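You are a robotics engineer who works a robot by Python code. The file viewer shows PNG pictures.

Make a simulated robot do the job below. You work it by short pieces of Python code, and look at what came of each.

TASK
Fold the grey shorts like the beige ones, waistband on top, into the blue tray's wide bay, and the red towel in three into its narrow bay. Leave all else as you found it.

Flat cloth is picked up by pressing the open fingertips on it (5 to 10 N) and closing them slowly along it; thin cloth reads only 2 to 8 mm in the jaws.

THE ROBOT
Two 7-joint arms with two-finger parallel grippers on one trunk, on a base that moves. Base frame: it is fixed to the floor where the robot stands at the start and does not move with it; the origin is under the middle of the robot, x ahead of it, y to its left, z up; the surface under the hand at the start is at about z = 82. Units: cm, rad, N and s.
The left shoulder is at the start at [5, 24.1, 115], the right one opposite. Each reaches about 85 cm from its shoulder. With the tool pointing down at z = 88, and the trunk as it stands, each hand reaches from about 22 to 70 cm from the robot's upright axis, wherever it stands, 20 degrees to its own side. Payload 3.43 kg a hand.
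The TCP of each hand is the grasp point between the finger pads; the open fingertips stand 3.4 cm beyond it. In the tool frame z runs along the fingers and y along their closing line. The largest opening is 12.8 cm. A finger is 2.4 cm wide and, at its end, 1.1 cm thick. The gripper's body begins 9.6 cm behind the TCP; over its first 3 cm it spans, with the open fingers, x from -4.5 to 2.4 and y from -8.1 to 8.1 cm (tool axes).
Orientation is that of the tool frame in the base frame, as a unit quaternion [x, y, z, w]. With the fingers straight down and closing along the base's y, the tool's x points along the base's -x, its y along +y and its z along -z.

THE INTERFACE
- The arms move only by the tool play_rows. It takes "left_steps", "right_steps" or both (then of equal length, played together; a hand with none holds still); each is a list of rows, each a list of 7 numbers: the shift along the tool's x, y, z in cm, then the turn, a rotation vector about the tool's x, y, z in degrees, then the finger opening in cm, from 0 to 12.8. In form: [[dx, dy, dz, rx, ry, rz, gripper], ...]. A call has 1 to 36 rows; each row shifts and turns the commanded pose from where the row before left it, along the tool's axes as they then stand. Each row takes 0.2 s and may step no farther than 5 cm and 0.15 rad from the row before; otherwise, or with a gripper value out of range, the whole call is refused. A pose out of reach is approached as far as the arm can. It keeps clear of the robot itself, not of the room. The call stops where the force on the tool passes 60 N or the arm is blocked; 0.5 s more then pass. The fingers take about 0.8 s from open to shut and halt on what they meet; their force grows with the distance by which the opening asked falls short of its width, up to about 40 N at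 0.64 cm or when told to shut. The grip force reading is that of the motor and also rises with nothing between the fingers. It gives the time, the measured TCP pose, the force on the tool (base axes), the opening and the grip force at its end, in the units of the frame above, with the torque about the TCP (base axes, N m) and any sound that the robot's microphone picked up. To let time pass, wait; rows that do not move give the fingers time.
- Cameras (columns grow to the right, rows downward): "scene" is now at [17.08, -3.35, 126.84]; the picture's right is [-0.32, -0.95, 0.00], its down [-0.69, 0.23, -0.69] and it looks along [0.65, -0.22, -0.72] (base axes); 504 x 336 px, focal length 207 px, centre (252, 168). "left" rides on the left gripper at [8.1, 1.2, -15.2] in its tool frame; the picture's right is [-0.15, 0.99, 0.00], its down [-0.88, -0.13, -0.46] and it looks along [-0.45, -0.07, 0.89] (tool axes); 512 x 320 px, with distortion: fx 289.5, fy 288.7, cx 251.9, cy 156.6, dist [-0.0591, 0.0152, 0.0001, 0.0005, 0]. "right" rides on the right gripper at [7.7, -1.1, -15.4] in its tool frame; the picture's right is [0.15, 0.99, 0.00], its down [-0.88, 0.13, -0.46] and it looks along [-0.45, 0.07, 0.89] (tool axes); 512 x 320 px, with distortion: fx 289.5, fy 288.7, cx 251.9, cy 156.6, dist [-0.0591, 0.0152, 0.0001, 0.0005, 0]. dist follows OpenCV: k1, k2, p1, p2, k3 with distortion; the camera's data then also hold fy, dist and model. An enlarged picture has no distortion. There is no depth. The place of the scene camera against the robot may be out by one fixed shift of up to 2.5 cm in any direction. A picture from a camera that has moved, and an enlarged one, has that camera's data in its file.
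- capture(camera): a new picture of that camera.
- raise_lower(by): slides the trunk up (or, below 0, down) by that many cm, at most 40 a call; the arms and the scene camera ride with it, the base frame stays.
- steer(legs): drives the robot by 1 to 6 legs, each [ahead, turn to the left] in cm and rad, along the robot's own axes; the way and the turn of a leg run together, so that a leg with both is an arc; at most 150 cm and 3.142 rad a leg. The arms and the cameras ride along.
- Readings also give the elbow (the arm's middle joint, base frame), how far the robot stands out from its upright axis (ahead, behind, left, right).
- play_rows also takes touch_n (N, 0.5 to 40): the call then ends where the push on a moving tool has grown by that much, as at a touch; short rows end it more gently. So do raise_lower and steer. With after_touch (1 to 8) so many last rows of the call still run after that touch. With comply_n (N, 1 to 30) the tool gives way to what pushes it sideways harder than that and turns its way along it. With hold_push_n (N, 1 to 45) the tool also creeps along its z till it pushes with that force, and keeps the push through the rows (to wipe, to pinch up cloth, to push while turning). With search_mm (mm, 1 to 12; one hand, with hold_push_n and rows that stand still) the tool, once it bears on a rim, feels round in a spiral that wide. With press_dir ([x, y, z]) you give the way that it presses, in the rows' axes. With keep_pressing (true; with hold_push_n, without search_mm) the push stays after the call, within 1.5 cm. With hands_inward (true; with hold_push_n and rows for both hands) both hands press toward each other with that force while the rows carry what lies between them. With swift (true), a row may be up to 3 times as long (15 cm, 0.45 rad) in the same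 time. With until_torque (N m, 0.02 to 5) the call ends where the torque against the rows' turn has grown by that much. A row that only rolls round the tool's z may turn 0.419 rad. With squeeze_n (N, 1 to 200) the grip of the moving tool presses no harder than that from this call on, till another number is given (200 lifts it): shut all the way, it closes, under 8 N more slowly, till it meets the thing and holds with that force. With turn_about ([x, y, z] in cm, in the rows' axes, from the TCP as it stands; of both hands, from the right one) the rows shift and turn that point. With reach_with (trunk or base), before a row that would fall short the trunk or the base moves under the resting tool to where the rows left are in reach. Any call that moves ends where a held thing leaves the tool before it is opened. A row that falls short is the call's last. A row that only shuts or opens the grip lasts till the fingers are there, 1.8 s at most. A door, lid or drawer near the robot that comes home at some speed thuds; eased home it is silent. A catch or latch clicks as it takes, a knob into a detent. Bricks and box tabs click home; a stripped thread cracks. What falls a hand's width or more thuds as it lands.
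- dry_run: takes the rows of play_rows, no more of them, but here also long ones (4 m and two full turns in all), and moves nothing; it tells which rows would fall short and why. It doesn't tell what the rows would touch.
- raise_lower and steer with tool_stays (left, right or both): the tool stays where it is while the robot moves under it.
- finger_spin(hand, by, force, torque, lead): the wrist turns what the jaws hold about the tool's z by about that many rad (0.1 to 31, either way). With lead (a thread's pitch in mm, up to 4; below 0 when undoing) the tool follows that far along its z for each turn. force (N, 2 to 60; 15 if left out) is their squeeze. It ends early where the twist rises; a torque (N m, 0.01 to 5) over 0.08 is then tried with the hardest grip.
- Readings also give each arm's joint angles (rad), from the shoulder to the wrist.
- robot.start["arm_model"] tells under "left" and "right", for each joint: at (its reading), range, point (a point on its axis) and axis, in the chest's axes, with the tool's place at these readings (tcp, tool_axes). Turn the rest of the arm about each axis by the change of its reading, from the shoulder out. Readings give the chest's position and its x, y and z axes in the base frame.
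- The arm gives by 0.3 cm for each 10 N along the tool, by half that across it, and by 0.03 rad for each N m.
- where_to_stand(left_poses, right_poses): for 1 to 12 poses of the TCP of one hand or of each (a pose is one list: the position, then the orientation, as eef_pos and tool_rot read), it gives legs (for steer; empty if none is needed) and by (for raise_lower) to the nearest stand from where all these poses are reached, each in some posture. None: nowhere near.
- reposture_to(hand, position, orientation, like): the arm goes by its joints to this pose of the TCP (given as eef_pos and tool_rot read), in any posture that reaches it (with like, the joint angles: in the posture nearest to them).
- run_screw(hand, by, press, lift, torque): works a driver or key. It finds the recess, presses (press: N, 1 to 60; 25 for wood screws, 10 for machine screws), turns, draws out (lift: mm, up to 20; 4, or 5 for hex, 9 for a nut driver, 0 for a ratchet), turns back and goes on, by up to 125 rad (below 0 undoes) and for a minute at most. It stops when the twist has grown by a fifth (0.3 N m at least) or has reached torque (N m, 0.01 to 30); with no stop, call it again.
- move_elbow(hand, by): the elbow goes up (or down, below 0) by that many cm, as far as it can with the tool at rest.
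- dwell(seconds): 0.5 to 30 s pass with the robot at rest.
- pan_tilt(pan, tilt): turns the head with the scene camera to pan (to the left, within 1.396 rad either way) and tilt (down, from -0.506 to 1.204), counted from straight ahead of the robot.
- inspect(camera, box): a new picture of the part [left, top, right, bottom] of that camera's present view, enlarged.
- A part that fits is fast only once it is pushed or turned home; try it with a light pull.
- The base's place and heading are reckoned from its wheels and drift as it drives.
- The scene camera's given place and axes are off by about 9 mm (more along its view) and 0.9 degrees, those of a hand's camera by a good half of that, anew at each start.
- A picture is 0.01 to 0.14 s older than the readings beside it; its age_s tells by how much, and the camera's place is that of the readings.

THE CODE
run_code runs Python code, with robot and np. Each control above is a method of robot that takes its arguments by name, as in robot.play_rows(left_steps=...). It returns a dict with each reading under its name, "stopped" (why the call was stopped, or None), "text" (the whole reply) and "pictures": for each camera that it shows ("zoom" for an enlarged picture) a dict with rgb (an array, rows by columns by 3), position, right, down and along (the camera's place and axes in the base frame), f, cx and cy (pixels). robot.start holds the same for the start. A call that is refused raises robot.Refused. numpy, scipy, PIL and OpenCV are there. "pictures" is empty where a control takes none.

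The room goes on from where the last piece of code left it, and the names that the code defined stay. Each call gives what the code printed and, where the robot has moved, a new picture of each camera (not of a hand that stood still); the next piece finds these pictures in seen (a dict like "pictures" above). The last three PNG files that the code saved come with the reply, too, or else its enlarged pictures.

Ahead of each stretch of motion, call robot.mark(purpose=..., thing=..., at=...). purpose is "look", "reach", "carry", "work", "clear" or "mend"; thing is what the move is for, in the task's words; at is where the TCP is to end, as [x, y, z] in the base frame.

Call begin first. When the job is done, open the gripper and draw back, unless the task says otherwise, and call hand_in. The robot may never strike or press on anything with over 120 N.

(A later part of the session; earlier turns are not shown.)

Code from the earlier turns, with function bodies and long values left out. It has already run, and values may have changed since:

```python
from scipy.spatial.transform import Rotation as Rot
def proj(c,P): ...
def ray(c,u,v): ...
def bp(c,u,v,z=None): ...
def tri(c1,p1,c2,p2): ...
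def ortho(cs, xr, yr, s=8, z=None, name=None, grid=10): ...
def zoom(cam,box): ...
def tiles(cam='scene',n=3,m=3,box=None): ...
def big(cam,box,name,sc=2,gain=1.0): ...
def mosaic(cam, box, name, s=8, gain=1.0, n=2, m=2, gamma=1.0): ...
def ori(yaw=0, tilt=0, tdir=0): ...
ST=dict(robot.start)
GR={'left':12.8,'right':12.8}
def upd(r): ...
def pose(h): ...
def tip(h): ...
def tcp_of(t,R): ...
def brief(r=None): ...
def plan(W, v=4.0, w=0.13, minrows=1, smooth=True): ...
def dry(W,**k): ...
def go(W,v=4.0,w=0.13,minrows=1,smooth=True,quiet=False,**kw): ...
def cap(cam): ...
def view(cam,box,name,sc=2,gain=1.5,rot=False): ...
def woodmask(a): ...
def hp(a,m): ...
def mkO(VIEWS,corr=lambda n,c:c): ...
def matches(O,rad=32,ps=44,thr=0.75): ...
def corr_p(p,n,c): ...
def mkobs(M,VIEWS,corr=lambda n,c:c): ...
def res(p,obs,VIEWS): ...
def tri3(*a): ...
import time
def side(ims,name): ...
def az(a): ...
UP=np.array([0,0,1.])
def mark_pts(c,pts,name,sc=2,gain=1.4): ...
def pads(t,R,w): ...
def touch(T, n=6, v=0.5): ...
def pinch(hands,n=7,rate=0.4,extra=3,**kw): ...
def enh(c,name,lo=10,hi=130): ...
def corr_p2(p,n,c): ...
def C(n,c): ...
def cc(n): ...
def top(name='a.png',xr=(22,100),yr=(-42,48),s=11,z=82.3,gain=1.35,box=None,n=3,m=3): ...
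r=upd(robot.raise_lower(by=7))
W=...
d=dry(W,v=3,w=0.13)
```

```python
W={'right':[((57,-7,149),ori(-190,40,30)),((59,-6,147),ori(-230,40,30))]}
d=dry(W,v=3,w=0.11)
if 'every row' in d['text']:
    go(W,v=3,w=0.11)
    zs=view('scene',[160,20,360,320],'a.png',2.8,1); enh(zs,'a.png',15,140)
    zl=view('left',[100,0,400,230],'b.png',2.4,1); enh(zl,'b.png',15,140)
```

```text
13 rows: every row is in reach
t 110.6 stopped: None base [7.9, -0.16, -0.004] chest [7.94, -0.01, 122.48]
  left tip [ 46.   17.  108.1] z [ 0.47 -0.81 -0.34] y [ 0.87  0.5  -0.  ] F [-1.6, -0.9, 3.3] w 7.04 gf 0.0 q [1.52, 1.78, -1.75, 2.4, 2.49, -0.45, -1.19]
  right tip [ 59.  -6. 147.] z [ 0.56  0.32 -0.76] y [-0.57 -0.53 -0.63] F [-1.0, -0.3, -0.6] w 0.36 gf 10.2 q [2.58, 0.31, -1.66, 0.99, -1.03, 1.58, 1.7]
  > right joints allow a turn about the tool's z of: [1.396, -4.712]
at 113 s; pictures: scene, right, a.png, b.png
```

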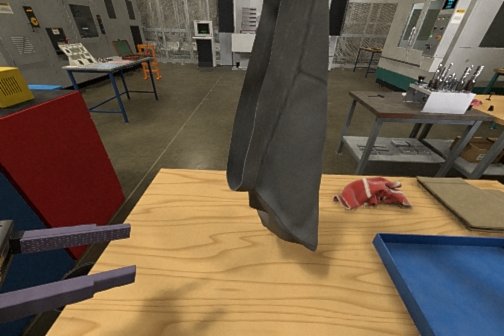

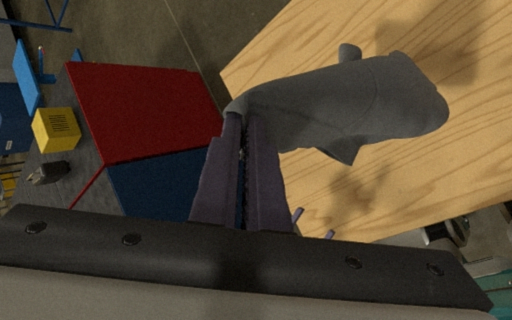

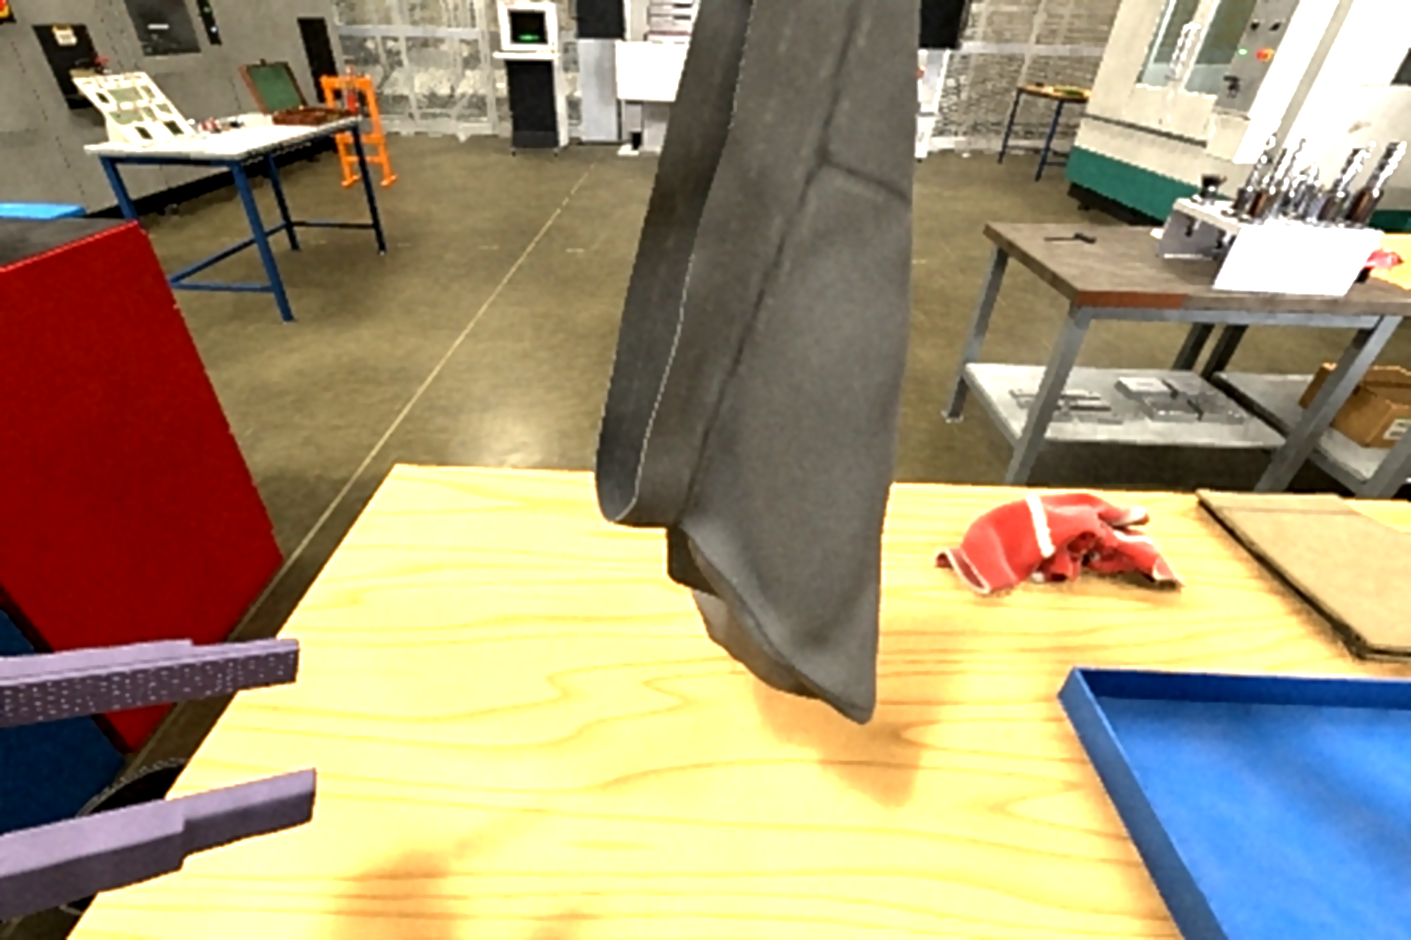

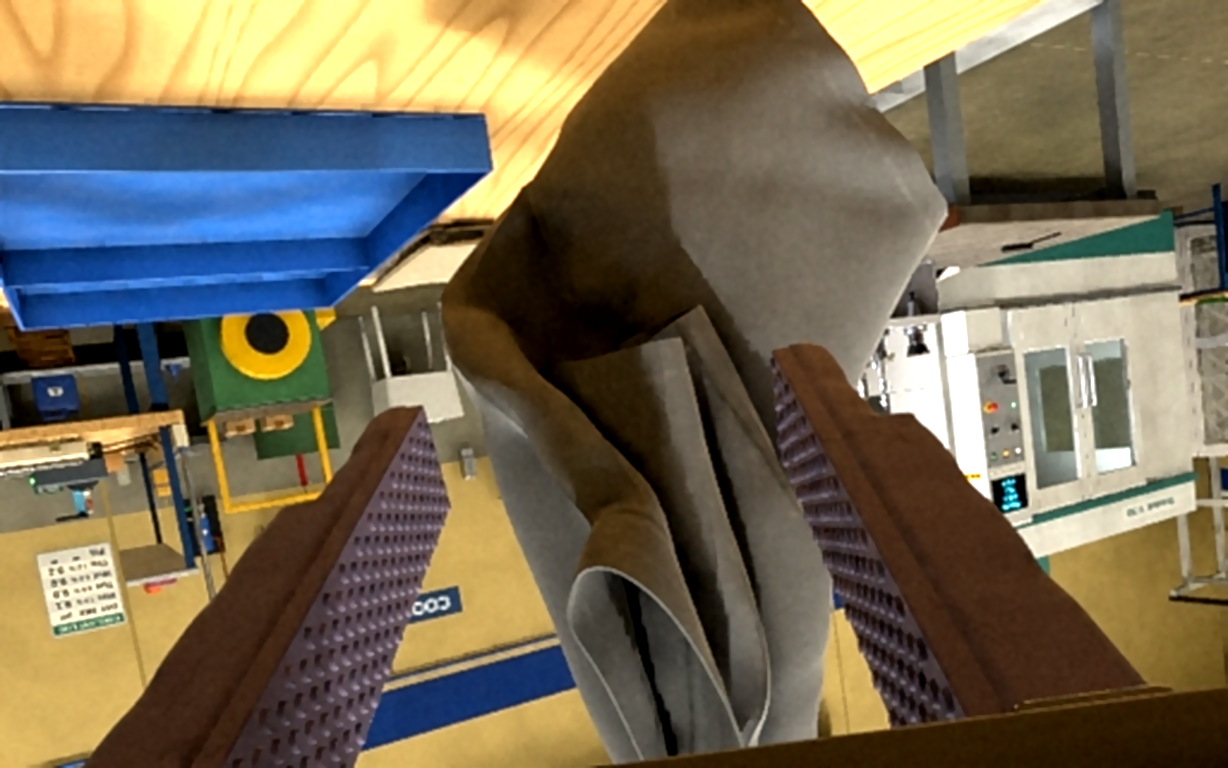

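```python
print(tri3((C('scene',zs),(616,522)),(C('left',zl),(597,568))))
print(tri3((C('scene',zs),(672,527)),(C('left',zl),(610,508))))
time.sleep(1.5)
zs=view('scene',[215,140,275,215],'a.png',2,1); enh(zs,'a.png',15,140)
zl=view('left',[200,120,310,220],'b.png',2,1); enh(zl,'b.png',15,140)
print(proj(C('scene',zs),tri3((C('scene',zs),(500,500)),(C('left',zl),(500,500)))[0]))
```

```text
(array([ 52.6,   2.4, 113.9]), [0.9, 0.9])
(array([ 54.8,  -0.5, 111.9]), [0.78, 0.78])
[457.58942802 410.48659458]
at 118 s; pictures: a.png, b.png
```

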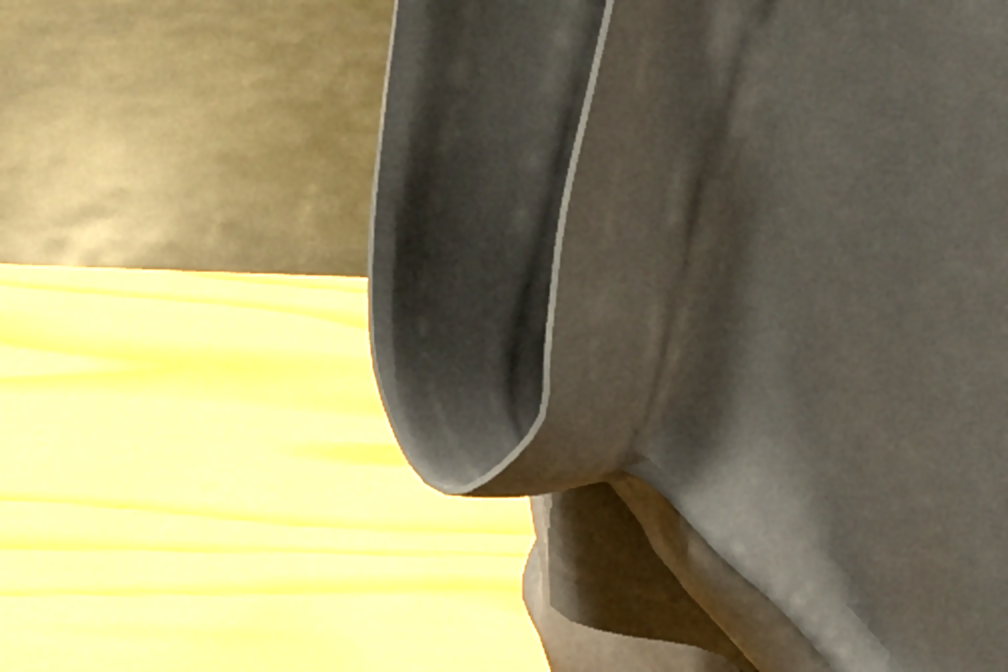

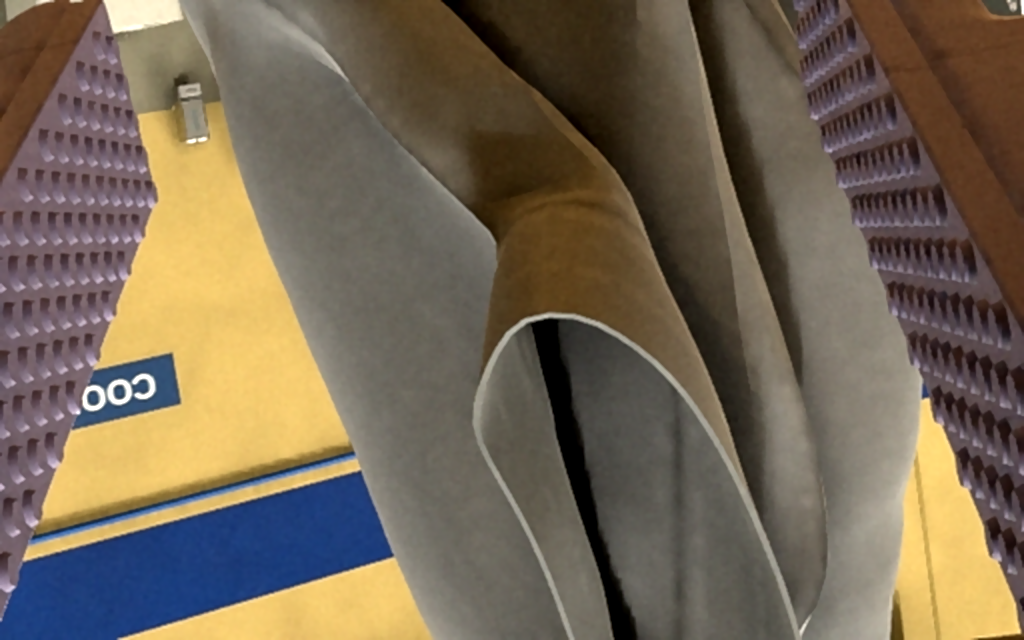

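```python
print(tri3((C('scene',zs),(470,493)),(C('left',zl),(553,316))))
print(tri3((C('scene',zs),(543,415)),(C('left',zl),(477,420))))
print(tri3((C('scene',zs),(622,474)),(C('left',zl),(495,215))))
print(tri3((zs,(543,415)),(zl,(477,420))))
z2=view('scene',[200,0,340,200],'a.png',3,1); enh(z2,'a.png',15,120)
def pads2(h):
    p,R=pose(h); w=ST[h+'_width']; return [p+R.apply([x,s*w/2,3.4]) for x in(-1.1,1.1) for s in(-1,1)]
mark_pts(cc('scene'),pads2('left'),'b.png',sc=2.5)
mark_pts(cc('left'),pads2('left'),'c.png',sc=2.5)
```

```text
(array([ 54. ,   1.6, 113. ]), [0.9, 0.9])
(array([5.290e+01, 1.000e-01, 1.153e+02]), [0.53, 0.53])
(array([ 55.2,  -1.7, 111.7]), [0.21, 0.21])
(array([ 52.9,   0.4, 115.3]), [0.05, 0.05])
at 120 s; pictures: a.png, b.png, c.png
```

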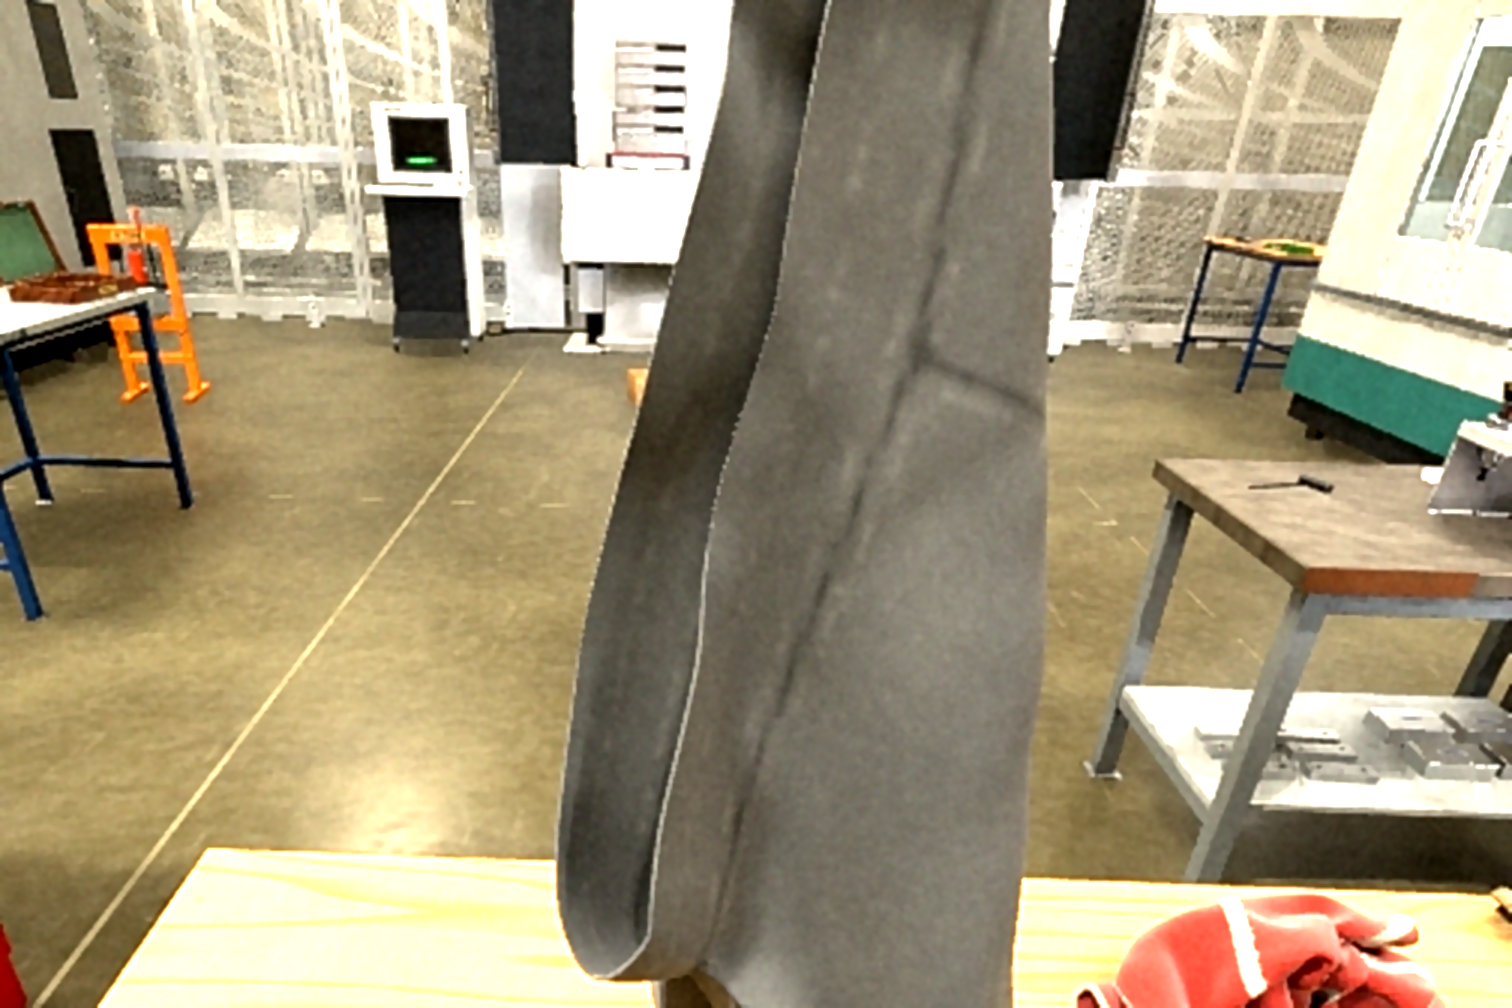

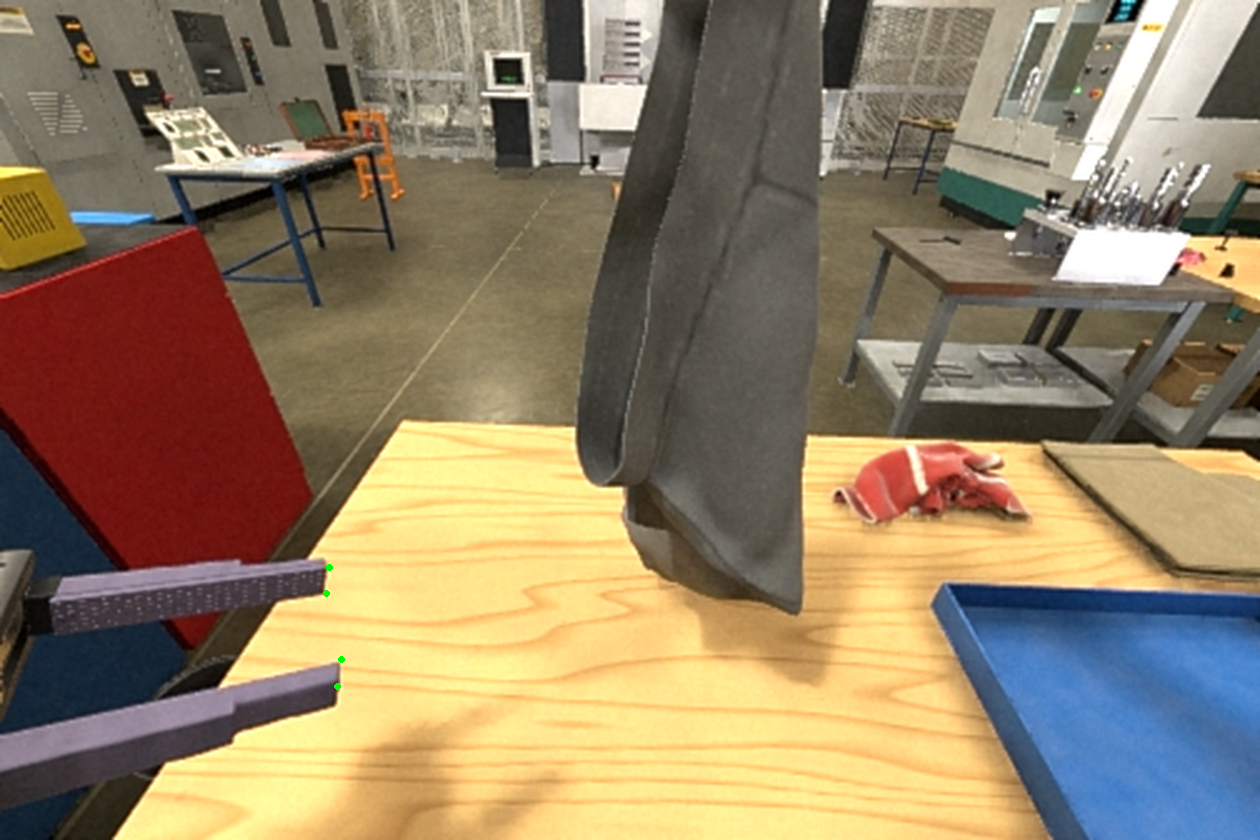

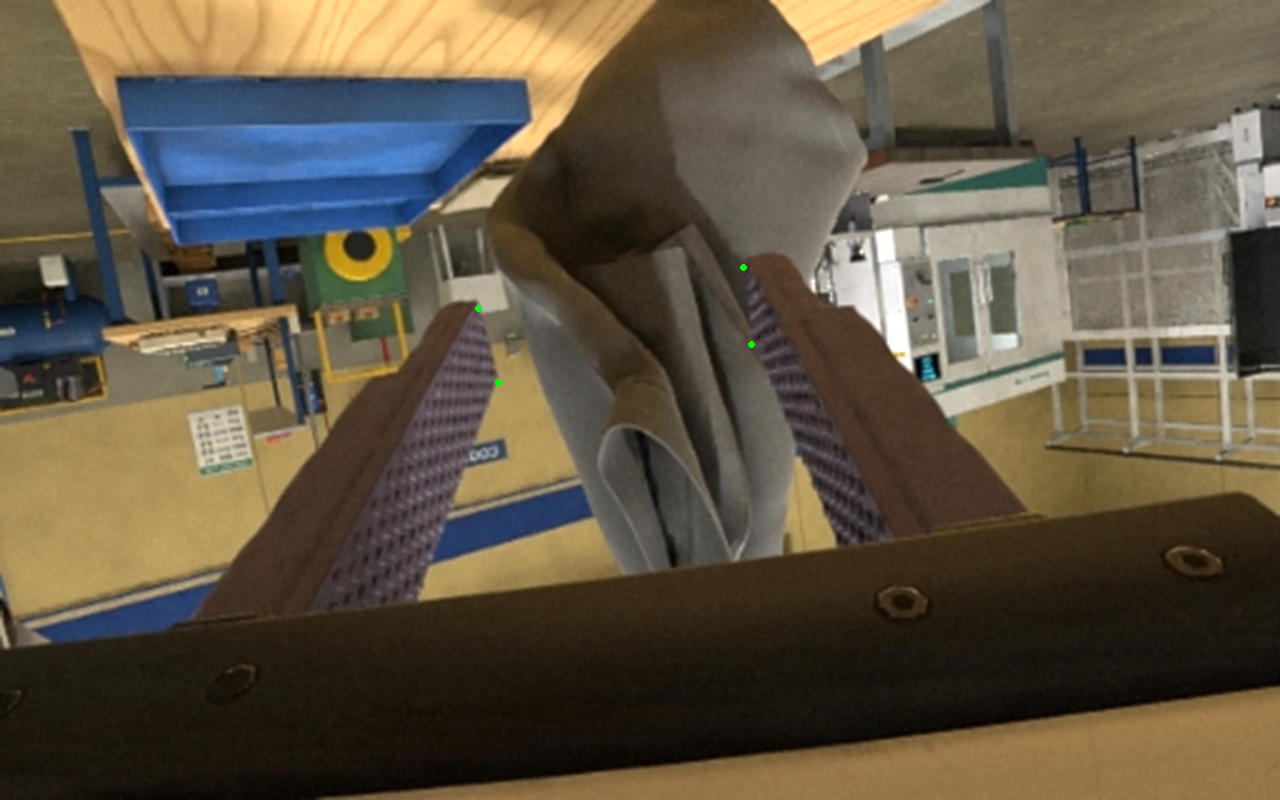

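```python
print(tri3((C('scene',cap('scene')),(250.5,203.5)),(C('left',cap('left')),(273,99))))
RL=ori(-62,70,-62); e=np.array([54.9,1.3,114.6]); zL=RL.apply([0,0,1])
robot.mark(purpose='reach',thing='grey shorts, second waistband corner',at=tcp_of(e+3*zL,RL).tolist())
W={'left':[(e-2.0*zL,RL,6.5)]}
d=dry(W,v=2.5)
if 'every row' in d['text']:
    go(W,v=2.5)
    zs=view('scene',[200,140,290,215],'a.png',2,1); enh(zs,'a.png',15,140)
    zl=view('left',[140,40,380,220],'b.png',2,1); enh(zl,'b.png',15,140)
```

```text
(array([ 59.3,  -0.6, 104.7]), [0.04, 0.04])
8 rows: every row is in reach
t 122.1 stopped: None base [7.9, -0.17, -0.004] chest [7.94, -0.02, 122.56]
  left tip [ 54.    3.  115.3] z [ 0.44 -0.83 -0.34] y [0.88 0.47 0.  ] F [-1.6, 0.1, 2.5] w 6.44 gf 0.1 q [1.64, 1.15, -1.58, 2.28, 1.52, -0.38, 0.12]
  right tip [ 59.   -6.1 147. ] z [ 0.56  0.33 -0.76] y [-0.56 -0.53 -0.64] F [1.2, 0.7, -1.0] w 0.36 gf 9.9 q [2.58, 0.32, -1.66, 1.0, -1.03, 1.58, 1.7]
  > left joints allow a turn about the tool's z of: [3.142, -2.793]
at 123 s; pictures: scene, left, a.png, b.png
```

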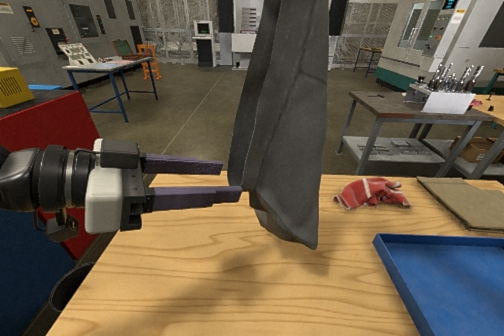

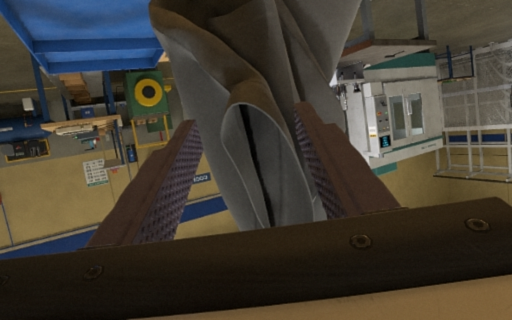

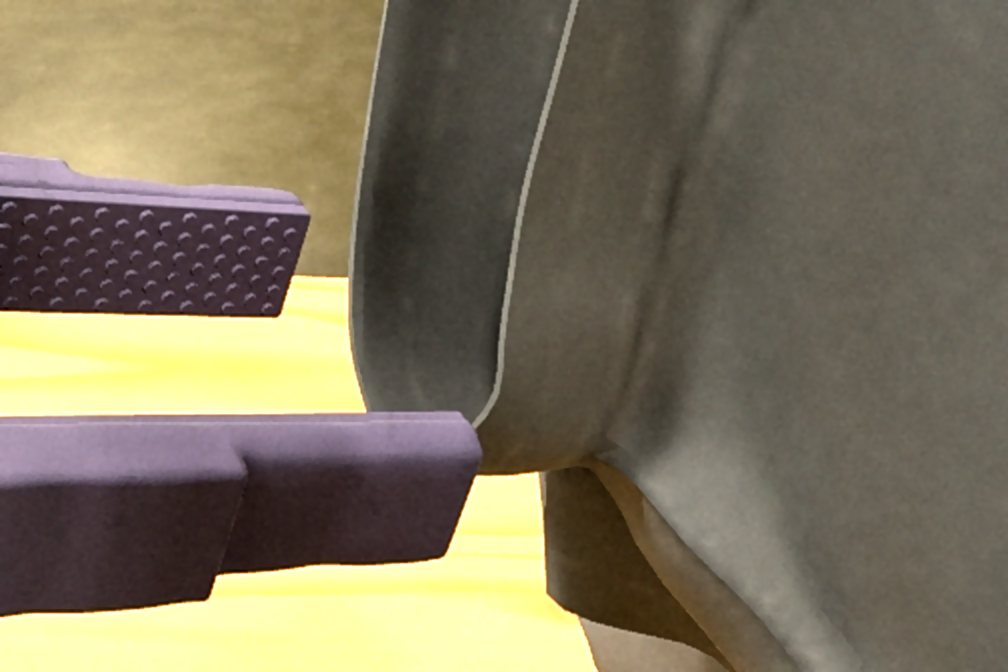

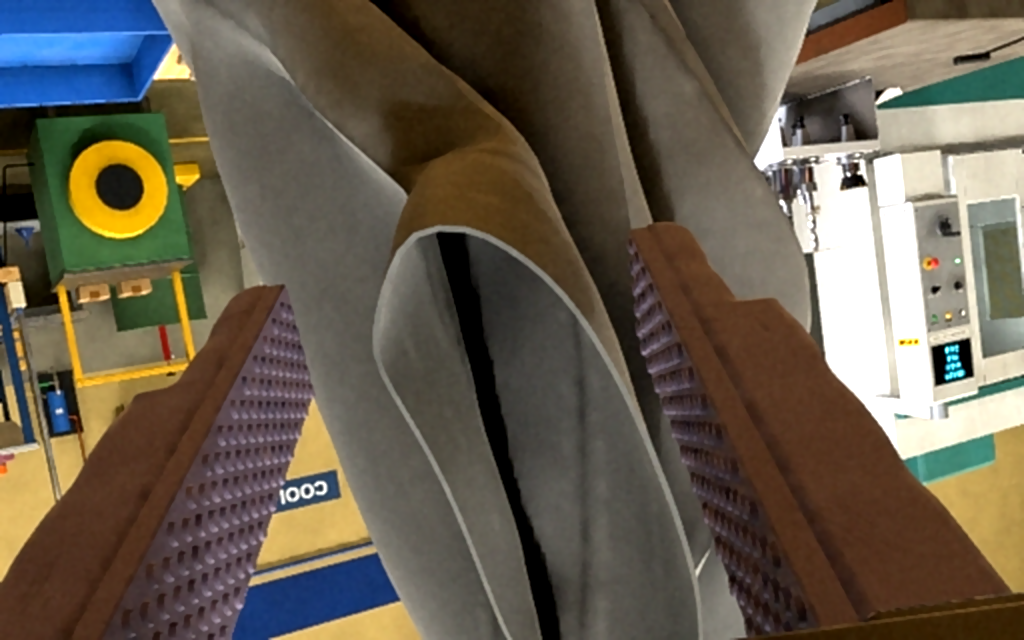

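```python
a=tri3((C('scene',zs),(497,385)),(C('left',zl),(376,345))); b=tri3((C('scene',zs),(603,452)),(C('left',zl),(410,180)))
print(a,b)
p,R=pose('left'); t=tip('left')
cl=C('left',zl)
for q in (a[0],b[0]): print(R.inv().apply(q-t).round(1))
d=ray(cl,445,229)
for dep in(1,1.5,2,2.5,3):
    s_=(dep-(cl['position']-t)@R.apply([0,0,1]))/(d@R.apply([0,0,1])); P=cl['position']+s_*d
    print(dep,R.inv().apply(P-t).round(1),proj(C('scene',zs),P).round())
```

```text
(array([ 52.9,   0.7, 115.5]), [0.0, 0.0]) (array([ 55.2,  -1.4, 112. ]), [0.07, 0.07])
[-0.7 -2.1  1.3]
[ 1.6 -1.   5.3]
1 [ 1.6 -0.2  1. ] [396. 431.]
1.5 [ 1.5 -0.2  1.5] [422. 426.]
2 [ 1.4 -0.2  2. ] [448. 420.]
2.5 [ 1.2 -0.3  2.5] [474. 415.]
3 [ 1.1 -0.3  3. ] [499. 410.]
at 123 s; pictures: none, as the robot has not moved
```

```python
go({'left':[(t+R.apply([0.1,-0.3,5.3]),None,6.3)]},v=1.5,quiet=True)
r=go({'left':[(None,None,0.0)]},minrows=6)
zs=view('scene',[200,140,290,215],'a.png',2,1); enh(zs,'a.png',15,140)
zl=view('left',[140,40,380,220],'b.png',2,1); enh(zl,'b.png',15,140)
```

```text
t 136.6 stopped: None base [7.9, -0.16, -0.004] chest [7.94, -0.01, 122.56]
  left tip [ 56.1  -1.5 113.4] z [ 0.44 -0.83 -0.34] y [0.88 0.47 0.  ] F [-1.4, -0.1, 2.5] w 0.36 gf 17.4 q [1.56, 0.97, -1.56, 2.19, 1.2, -0.39, 0.39]
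  right tip [ 59.  -6. 147.] z [ 0.56  0.33 -0.76] y [-0.56 -0.53 -0.64] F [0.1, -0.9, -1.2] w 0.36 gf 10.1 q [2.58, 0.32, -1.66, 1.0, -1.03, 1.58, 1.7]
  > left joints allow a turn about the tool's z of: [6.109, -2.793]
at 137 s; pictures: scene, left, a.png, b.png
```

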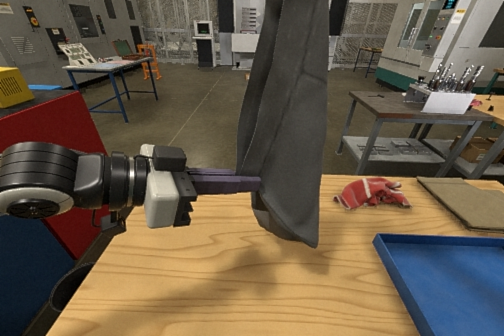

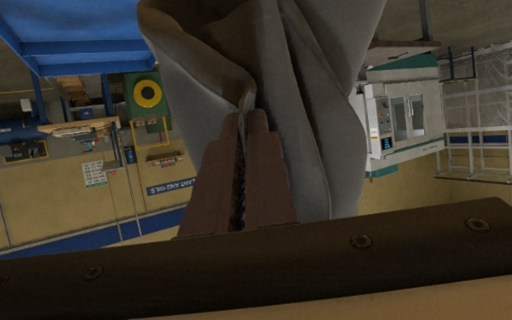

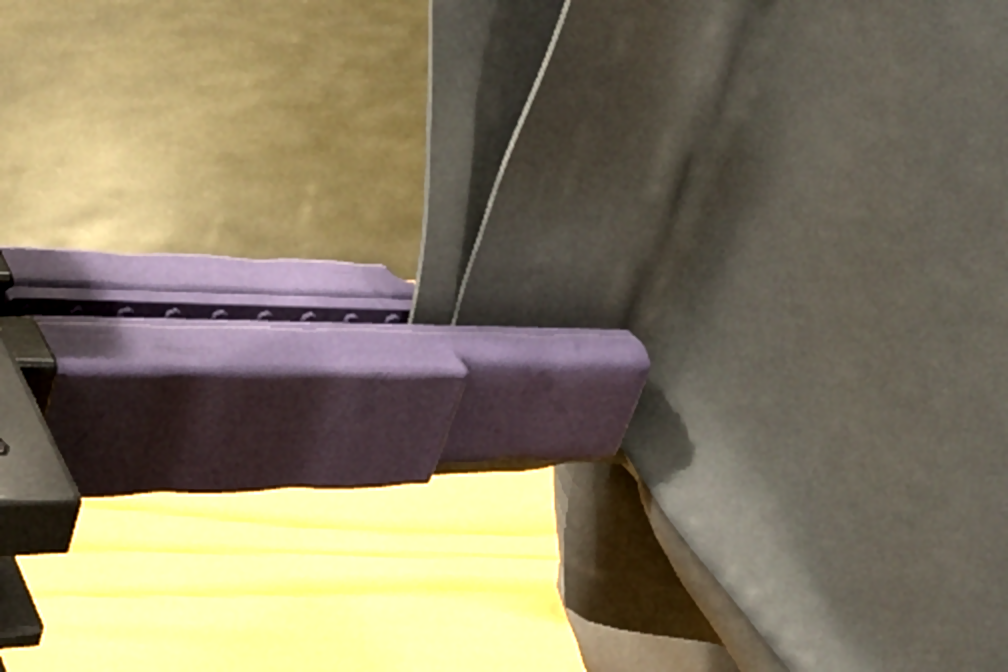

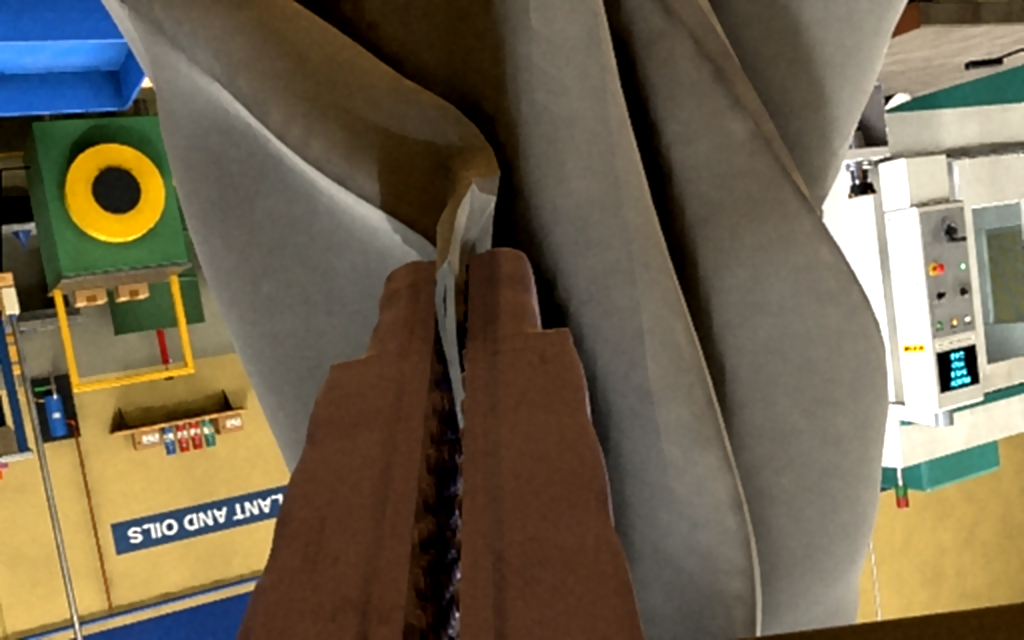

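```python
def pair(c,phi,half=16.9,roll=0):
    c=np.array(c,float); d=az(phi)*np.cos(np.radians(roll))+UP*np.sin(np.radians(roll))
    return c-half*d,c+half*d
S=[((56,-5,133),-62,55,ori(-62,55,-62),ori(-234,40,30)),
   ((55,-7,136),-58,25,ori(-58,38,-62),ori(-238,40,30)),
   ((55,-11,137),-45,0,ori(-45,25,-62),ori(-240,42,25))]
def mkW(S,half=16.9):
    W={'left':[],'right':[]}
    for c,phi,roll,Rl,Rr in S:
        a,b=pair(c,phi,half,roll); W['left'].append((a,Rl)); W['right'].append((b,Rr))
    return W
W1=mkW(S); d=dry(W1,v=3)
S2=[((58,-20,135),-15,0,ori(-15,25,-70),ori(-240,45,15)),
    ((58.5,-10,118),-3,0,ori(-3,35,-85),ori(-250,45,20)),
    ((58.5,5,99),0,0,ori(0,48,-90),ori(-262,50,30)),
    ((58.5,19,85),0,0,ori(0,55,-90),ori(-270,56,35))]
def longrows(W):
    out={}
    for h,ws in W.items():
        p,R=pose(h); rows=[]
        for a in ws:
            R2=a[1] if a[1] is not None else R; p2=tcp_of(a[0],R2)
            rows.append([*map(float,R.inv().apply(p2-p)),*map(float,np.degrees((R.inv()*R2).as_rotvec())),float(GR[h])]); p,R=p2,R2
        out[h+'_steps']=rows
    return out
def dryl(W):
    r=robot.dry_run(**longrows(W)); print(r['text']); return r
d=dryl(mkW(S+S2))
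```

```text
11 rows: every row is in reach
every row is in reach
at 137 s; pictures: scene
```

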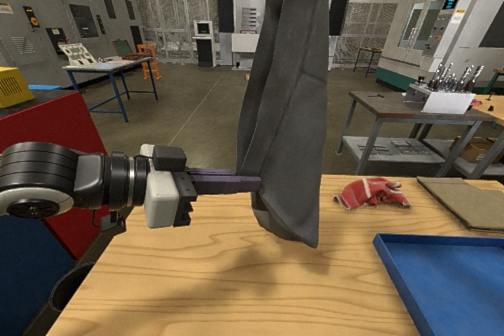

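```python
robot.mark(purpose='work',thing='grey shorts: spread by the waistband',at=[43,1,140])
go(W1,v=2.2)
zs=view('scene',[60,0,444,300],'a.png',2.4,1); enh(zs,'a.png',15,150)
```

```text
t 139.9 stopped: None base [7.9, -0.17, -0.004] chest [7.94, -0.02, 122.57]
  left tip [ 43.    0.8 136.8] z [ 0.19 -0.37 -0.91] y [ 0.72  0.69 -0.12] F [5.6, -5.9, -1.8] w 0.36 gf 17.9 q [2.46, 0.43, -1.4, 1.47, 2.32, -1.67, 0.54]
  right tip [ 66.7 -22.8 137.2] z [ 0.6   0.29 -0.75] y [-0.63 -0.39 -0.66] F [-5.1, 5.0, 2.3] w 0.36 gf 10.6 q [2.44, 0.74, -1.78, 1.26, -1.16, 1.4, 1.63]
  > left joints allow a turn about the tool's z of: [3.665, -2.793]
  > right joints allow a turn about the tool's z of: [1.396, -4.538]
at 141 s; pictures: scene, right, left, a.png
```

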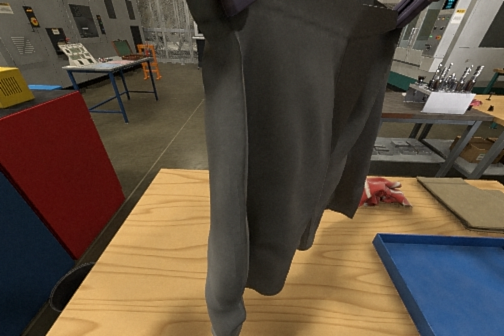

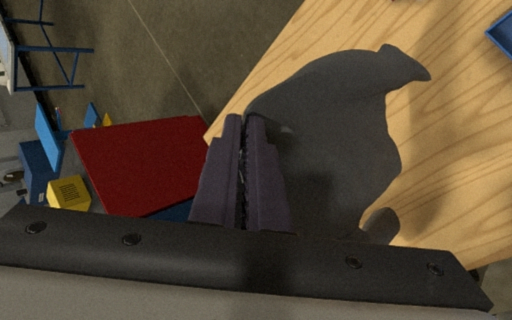

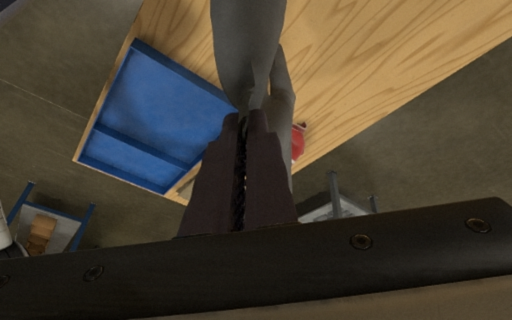

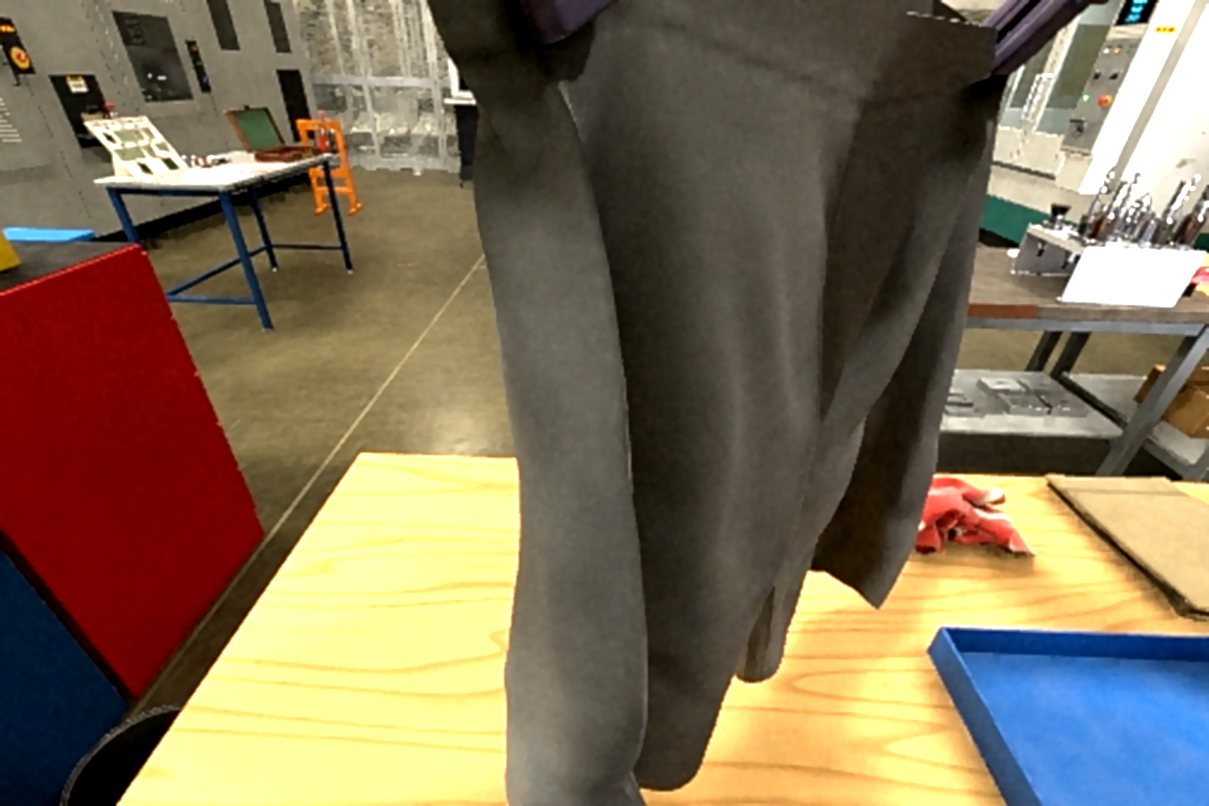

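```python
S2=[((58,-22,132),-20,0,ori(-20,30,-70),ori(-240,42,15)),
    ((58.5,-27,126),-5,0,ori(-5,38,-85),ori(-243,42,10)),
    ((58.5,-13,113),0,0,ori(0,40,-88),ori(-250,45,20)),
    ((58.5,3,97),0,0,ori(0,48,-90),ori(-262,50,30)),
    ((58.5,14,87),0,0,ori(0,53,-90),ori(-268,55,33)),
    ((58.5,20,85.5),0,0,ori(0,55,-90),ori(-270,57,35))]
W2=mkW(S2,16.4)
d=dryl(W2)
if 'every row' in d['text']:
    robot.mark(purpose='work',thing='grey shorts: lay flat',at=[42,23,87])
    r=upd(robot.pan_tilt(pan=0.0,tilt=0.95))
    go(W2,v=[2.5,2,2.5,2.5,2.5,2]); ts=top()
```

```text
every row is in reach
t 152.3 stopped: None base [7.89, -0.17, -0.004] chest [7.92, 0.01, 122.56]
  left tip [ 66.   26.  121.1] z [ 0.01 -0.62 -0.79] y [ 0.54  0.66 -0.52] F [0.1, -4.8, -5.4] w 0.36 gf 17.0 q [1.93, 0.61, -1.57, 0.59, 2.26, -1.85, -0.36]
  right tip [ 68.7   3.3 100.6] z [ 0.64  0.47 -0.61] y [-0.7   0.04 -0.71] F [1.1, 4.0, 5.8] w 0.36 gf 10.4 q [1.45, 0.51, -1.6, 1.78, -2.39, 0.83, 2.97]
  > left joints allow a turn about the tool's z of: [2.618, -3.491]
  > right joints allow a turn about the tool's z of: [1.047, -6.283]
at 154 s; pictures: scene, right, left, a.png
```

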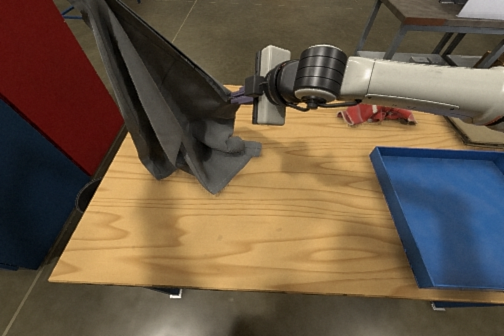

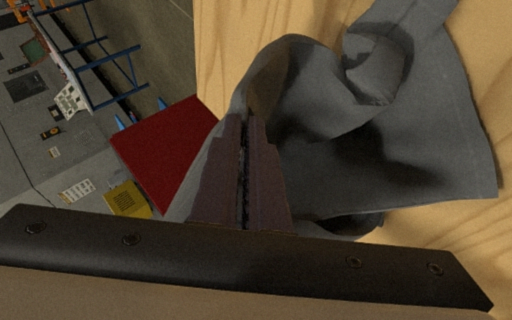

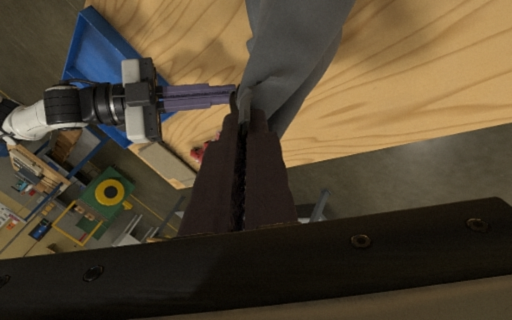

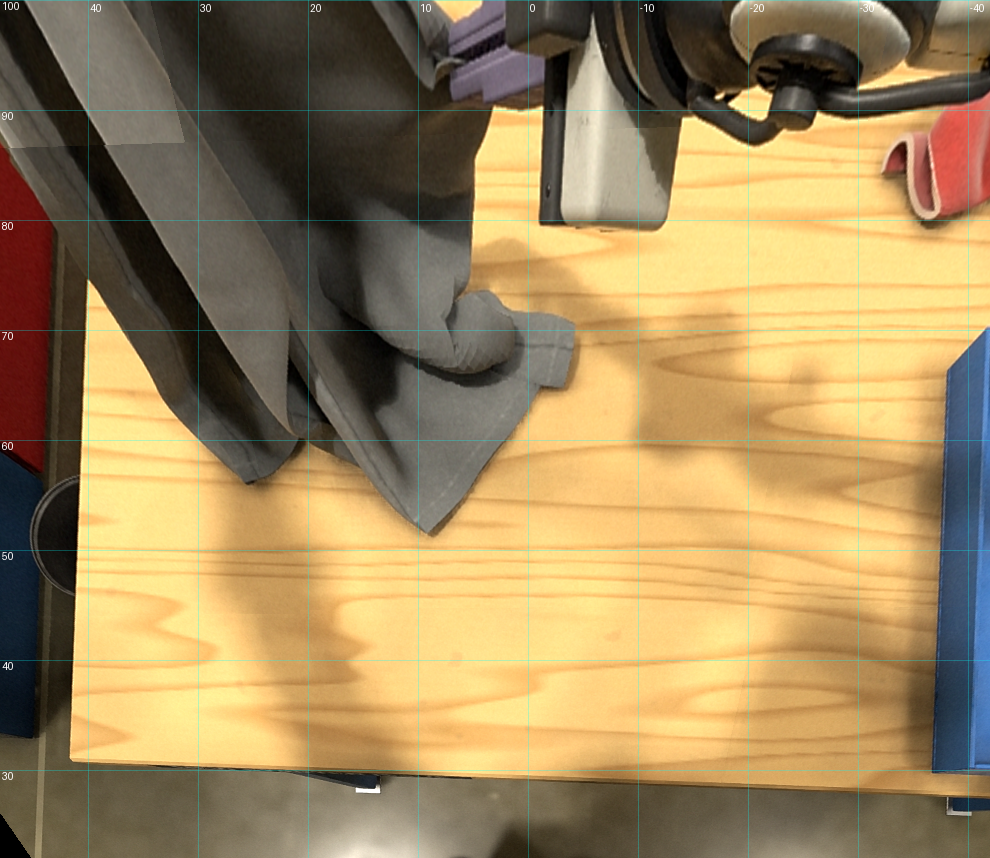

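```python
keep={k:ST[k] for k in('left_eef_pos','left_tool_rot','right_eef_pos','right_tool_rot')}
now={h:pose(h) for h in('left','right')}
for h,t_,R_ in(('left',(43,0.8,136.8),ori(-45,25,-62)),('right',(66.7,-22.8,137.2),ori(-240,42,25))):
    ST[h+'_eef_pos']=tcp_of(t_,R_).tolist(); ST[h+'_tool_rot']=R_.as_quat().tolist()
rows=plan(W2,[2.5,2,2.5,2.5,2.5,2],0.13); N=len(rows['left_steps']); sz=int(np.ceil(N/np.ceil(N/36))); print(N,sz)
def run_rows(p,R,rs):
    out=[]
    for r_ in rs:
        p=p+R.apply(r_[:3]); R=R*Rot.from_rotvec(np.radians(r_[3:6])); out.append((p,R))
    return out
for h in('left','right'):
    tr=run_rows(*pose(h),rows[h+'_steps'])
    for k in range(1,sz+1):
        p_,R_=run_rows(*tr[k-1],rows[h+'_steps'][sz:])[-1]
        e=np.linalg.norm(p_-now[h][0])
        if e<8: print(h,'ended after row',k,(tr[k-1][0]+tr[k-1][1].apply([0,0,3.4])).round(1),'err',round(e,1))
    print(h,'planned end',(tr[-1][0]+tr[-1][1].apply([0,0,3.4])).round(1))
ST.update(keep); print(r['text'])
```

```text
39 20
left ended after row 2 [ 42.9  -4.6 135.8] err 7.9
left ended after row 3 [ 42.8  -7.1 135.2] err 4.4
left ended after row 4 [ 42.8  -9.5 134.5] err 0.9
left ended after row 5 [ 42.7 -11.8 133.7] err 2.8
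left ended after row 6 [ 42.7 -14.  133. ] err 6.5
left planned end [42.1 20.  85.5]
right ended after row 2 [ 69.2 -24.6 136. ] err 6.8
right ended after row 3 [ 70.3 -25.4 135.3] err 4.6
right ended after row 4 [ 71.3 -26.1 134.6] err 2.5
right ended after row 5 [ 72.1 -26.7 133.8] err 0.5
right ended after row 6 [ 72.8 -27.2 133. ] err 1.5
right ended after row 7 [ 73.3 -27.6 132.2] err 3.3
right ended after row 8 [ 73.7 -27.8 131.3] err 4.6
right ended after row 9 [ 74.1 -28.  130.3] err 6.0
right ended after row 10 [ 74.4 -28.2 129.2] err 7.3
right planned end [74.9 20.  85.5]
time_s: 146.3
left_eef_pos: [42.32, 2.13, 139.88]
left_tool_rot: [0.372, 0.903, -0.136, 0.165]
left_contact_force: [5.7, -5.9, -2.1]
left_wrist_torque: [0.08, 0.05, 0.1]
left_width: 0.36
left_finger_force: 17.4
left_joint angles: [2.457, 0.433, -1.401, 1.473, 2.316, -1.67, 0.538]
left_elbow: [31.0, 35.3, 145.2]
right_eef_pos: [64.68, -23.72, 139.72]
right_tool_rot: [0.81, -0.465, 0.201, -0.295]
right_contact_force: [-6.1, 5.3, 1.9]
right_wrist_torque: [0.23, 0.28, 0.05]
right_width: 0.36
right_finger_force: 10.8
right_joint angles: [2.436, 0.738, -1.775, 1.265, -1.154, 1.396, 1.628]
right_elbow: [28.9, -43.5, 140.8]
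trunk travel left (down, up): [-39.7, 0.4]
robot x, y, heading: [7.9, -0.16, -0.004]
stands out: [60.0, 28.0, 42.0, 50.0]
chest position: [7.94, -0.01, 122.57]
chest axes: [[1.0, 0.0, -0.0002], [0.0, 1.0, 0.0], [0.0002, 0.0, 1.0]]
head pan, tilt: [-0.002, 0.949]
at 154 s; pictures: none, as the robot has not moved
```

```python
def notes(r): return [l for l in r.get('text','').split('\n') if not any(l.startswith(s) for s in('time_s','left_','right_','trunk travel','robot x','stands out','chest','head pan')) and 'joints allow' not in l]
def go(W,v=4.0,w=0.13,minrows=1,smooth=True,quiet=False,check=True,**kw):
    rows=plan(W,v,w,minrows,smooth); N=len(next(iter(rows.values())))
    nc=int(np.ceil(N/36)); sz=int(np.ceil(N/nc))
    for i in range(0,N,sz):
        ch={a:b[i:i+sz] for a,b in rows.items()}
        if check:
            d=robot.dry_run(**ch)
            if 'every row is in reach' not in d['text']:
                print('NOT RUN (rows %d..): '%i,d['text']); return None
        want={h:run_rows(*pose(h),ch[h+'_steps'])[-1][0] for h in W}
        r=upd(robot.play_rows(**ch,**kw))
        for h in W: GR[h]=ch[h+'_steps'][-1][6] if not r['stopped'] or abs(ch[h+'_steps'][-1][6]-GR[h])<1e-6 else ST[h+'_width']
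        err=max(np.linalg.norm(pose(h)[0]-want[h]) for h in W)
        if r['stopped'] or err>1.0 or any('out of reach' in l for l in notes(r)):
            if not r['stopped']: print('ENDED SHORT by',round(err,1))
            brief(r); r['short']=True; return r
    if not quiet: brief(r)
    return r
def ok(r): return r is not None and not r.get('short')
Wb={'left':[((57,18,127),ori(-30,32,-75)),((48,8,134),ori(-42,27,-65)),((44,3,137),ori(-45,25,-62))],
    'right':[((69,-4,113),ori(-250,48,32)),((67.5,-14,128),ori(-243,44,27)),((66.5,-20,137),ori(-240,42,25))]}
rows=plan(Wb,2.5)
ta=run_rows(*pose('left'),rows['left_steps']);tb=run_rows(*pose('right'),rows['right_steps'])
print([round(float(np.linalg.norm(a[0]+a[1].apply([0,0,3.4])-b[0]-b[1].apply([0,0,3.4]))),1) for a,b in zip(ta,tb)])
print(np.linalg.norm(tip('left')-tip('right')))
d=dry(Wb,v=2.5)
enh(view('left',[100,20,340,200],'a.png',2,1),'a.png',15,140)
enh(view('right',[100,20,400,240],'b.png',2,1),'b.png',15,140)
```

```text
[30.1, 29.6, 29.2, 28.9, 28.8, 28.7, 28.7, 28.8, 28.9, 29.1, 29.3, 29.5, 29.8, 30.2, 30.6, 31.1, 31.6, 32.2]
30.76516259144626
18 rows: every row is in reach
at 154 s; pictures: scene, a.png, b.png
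```

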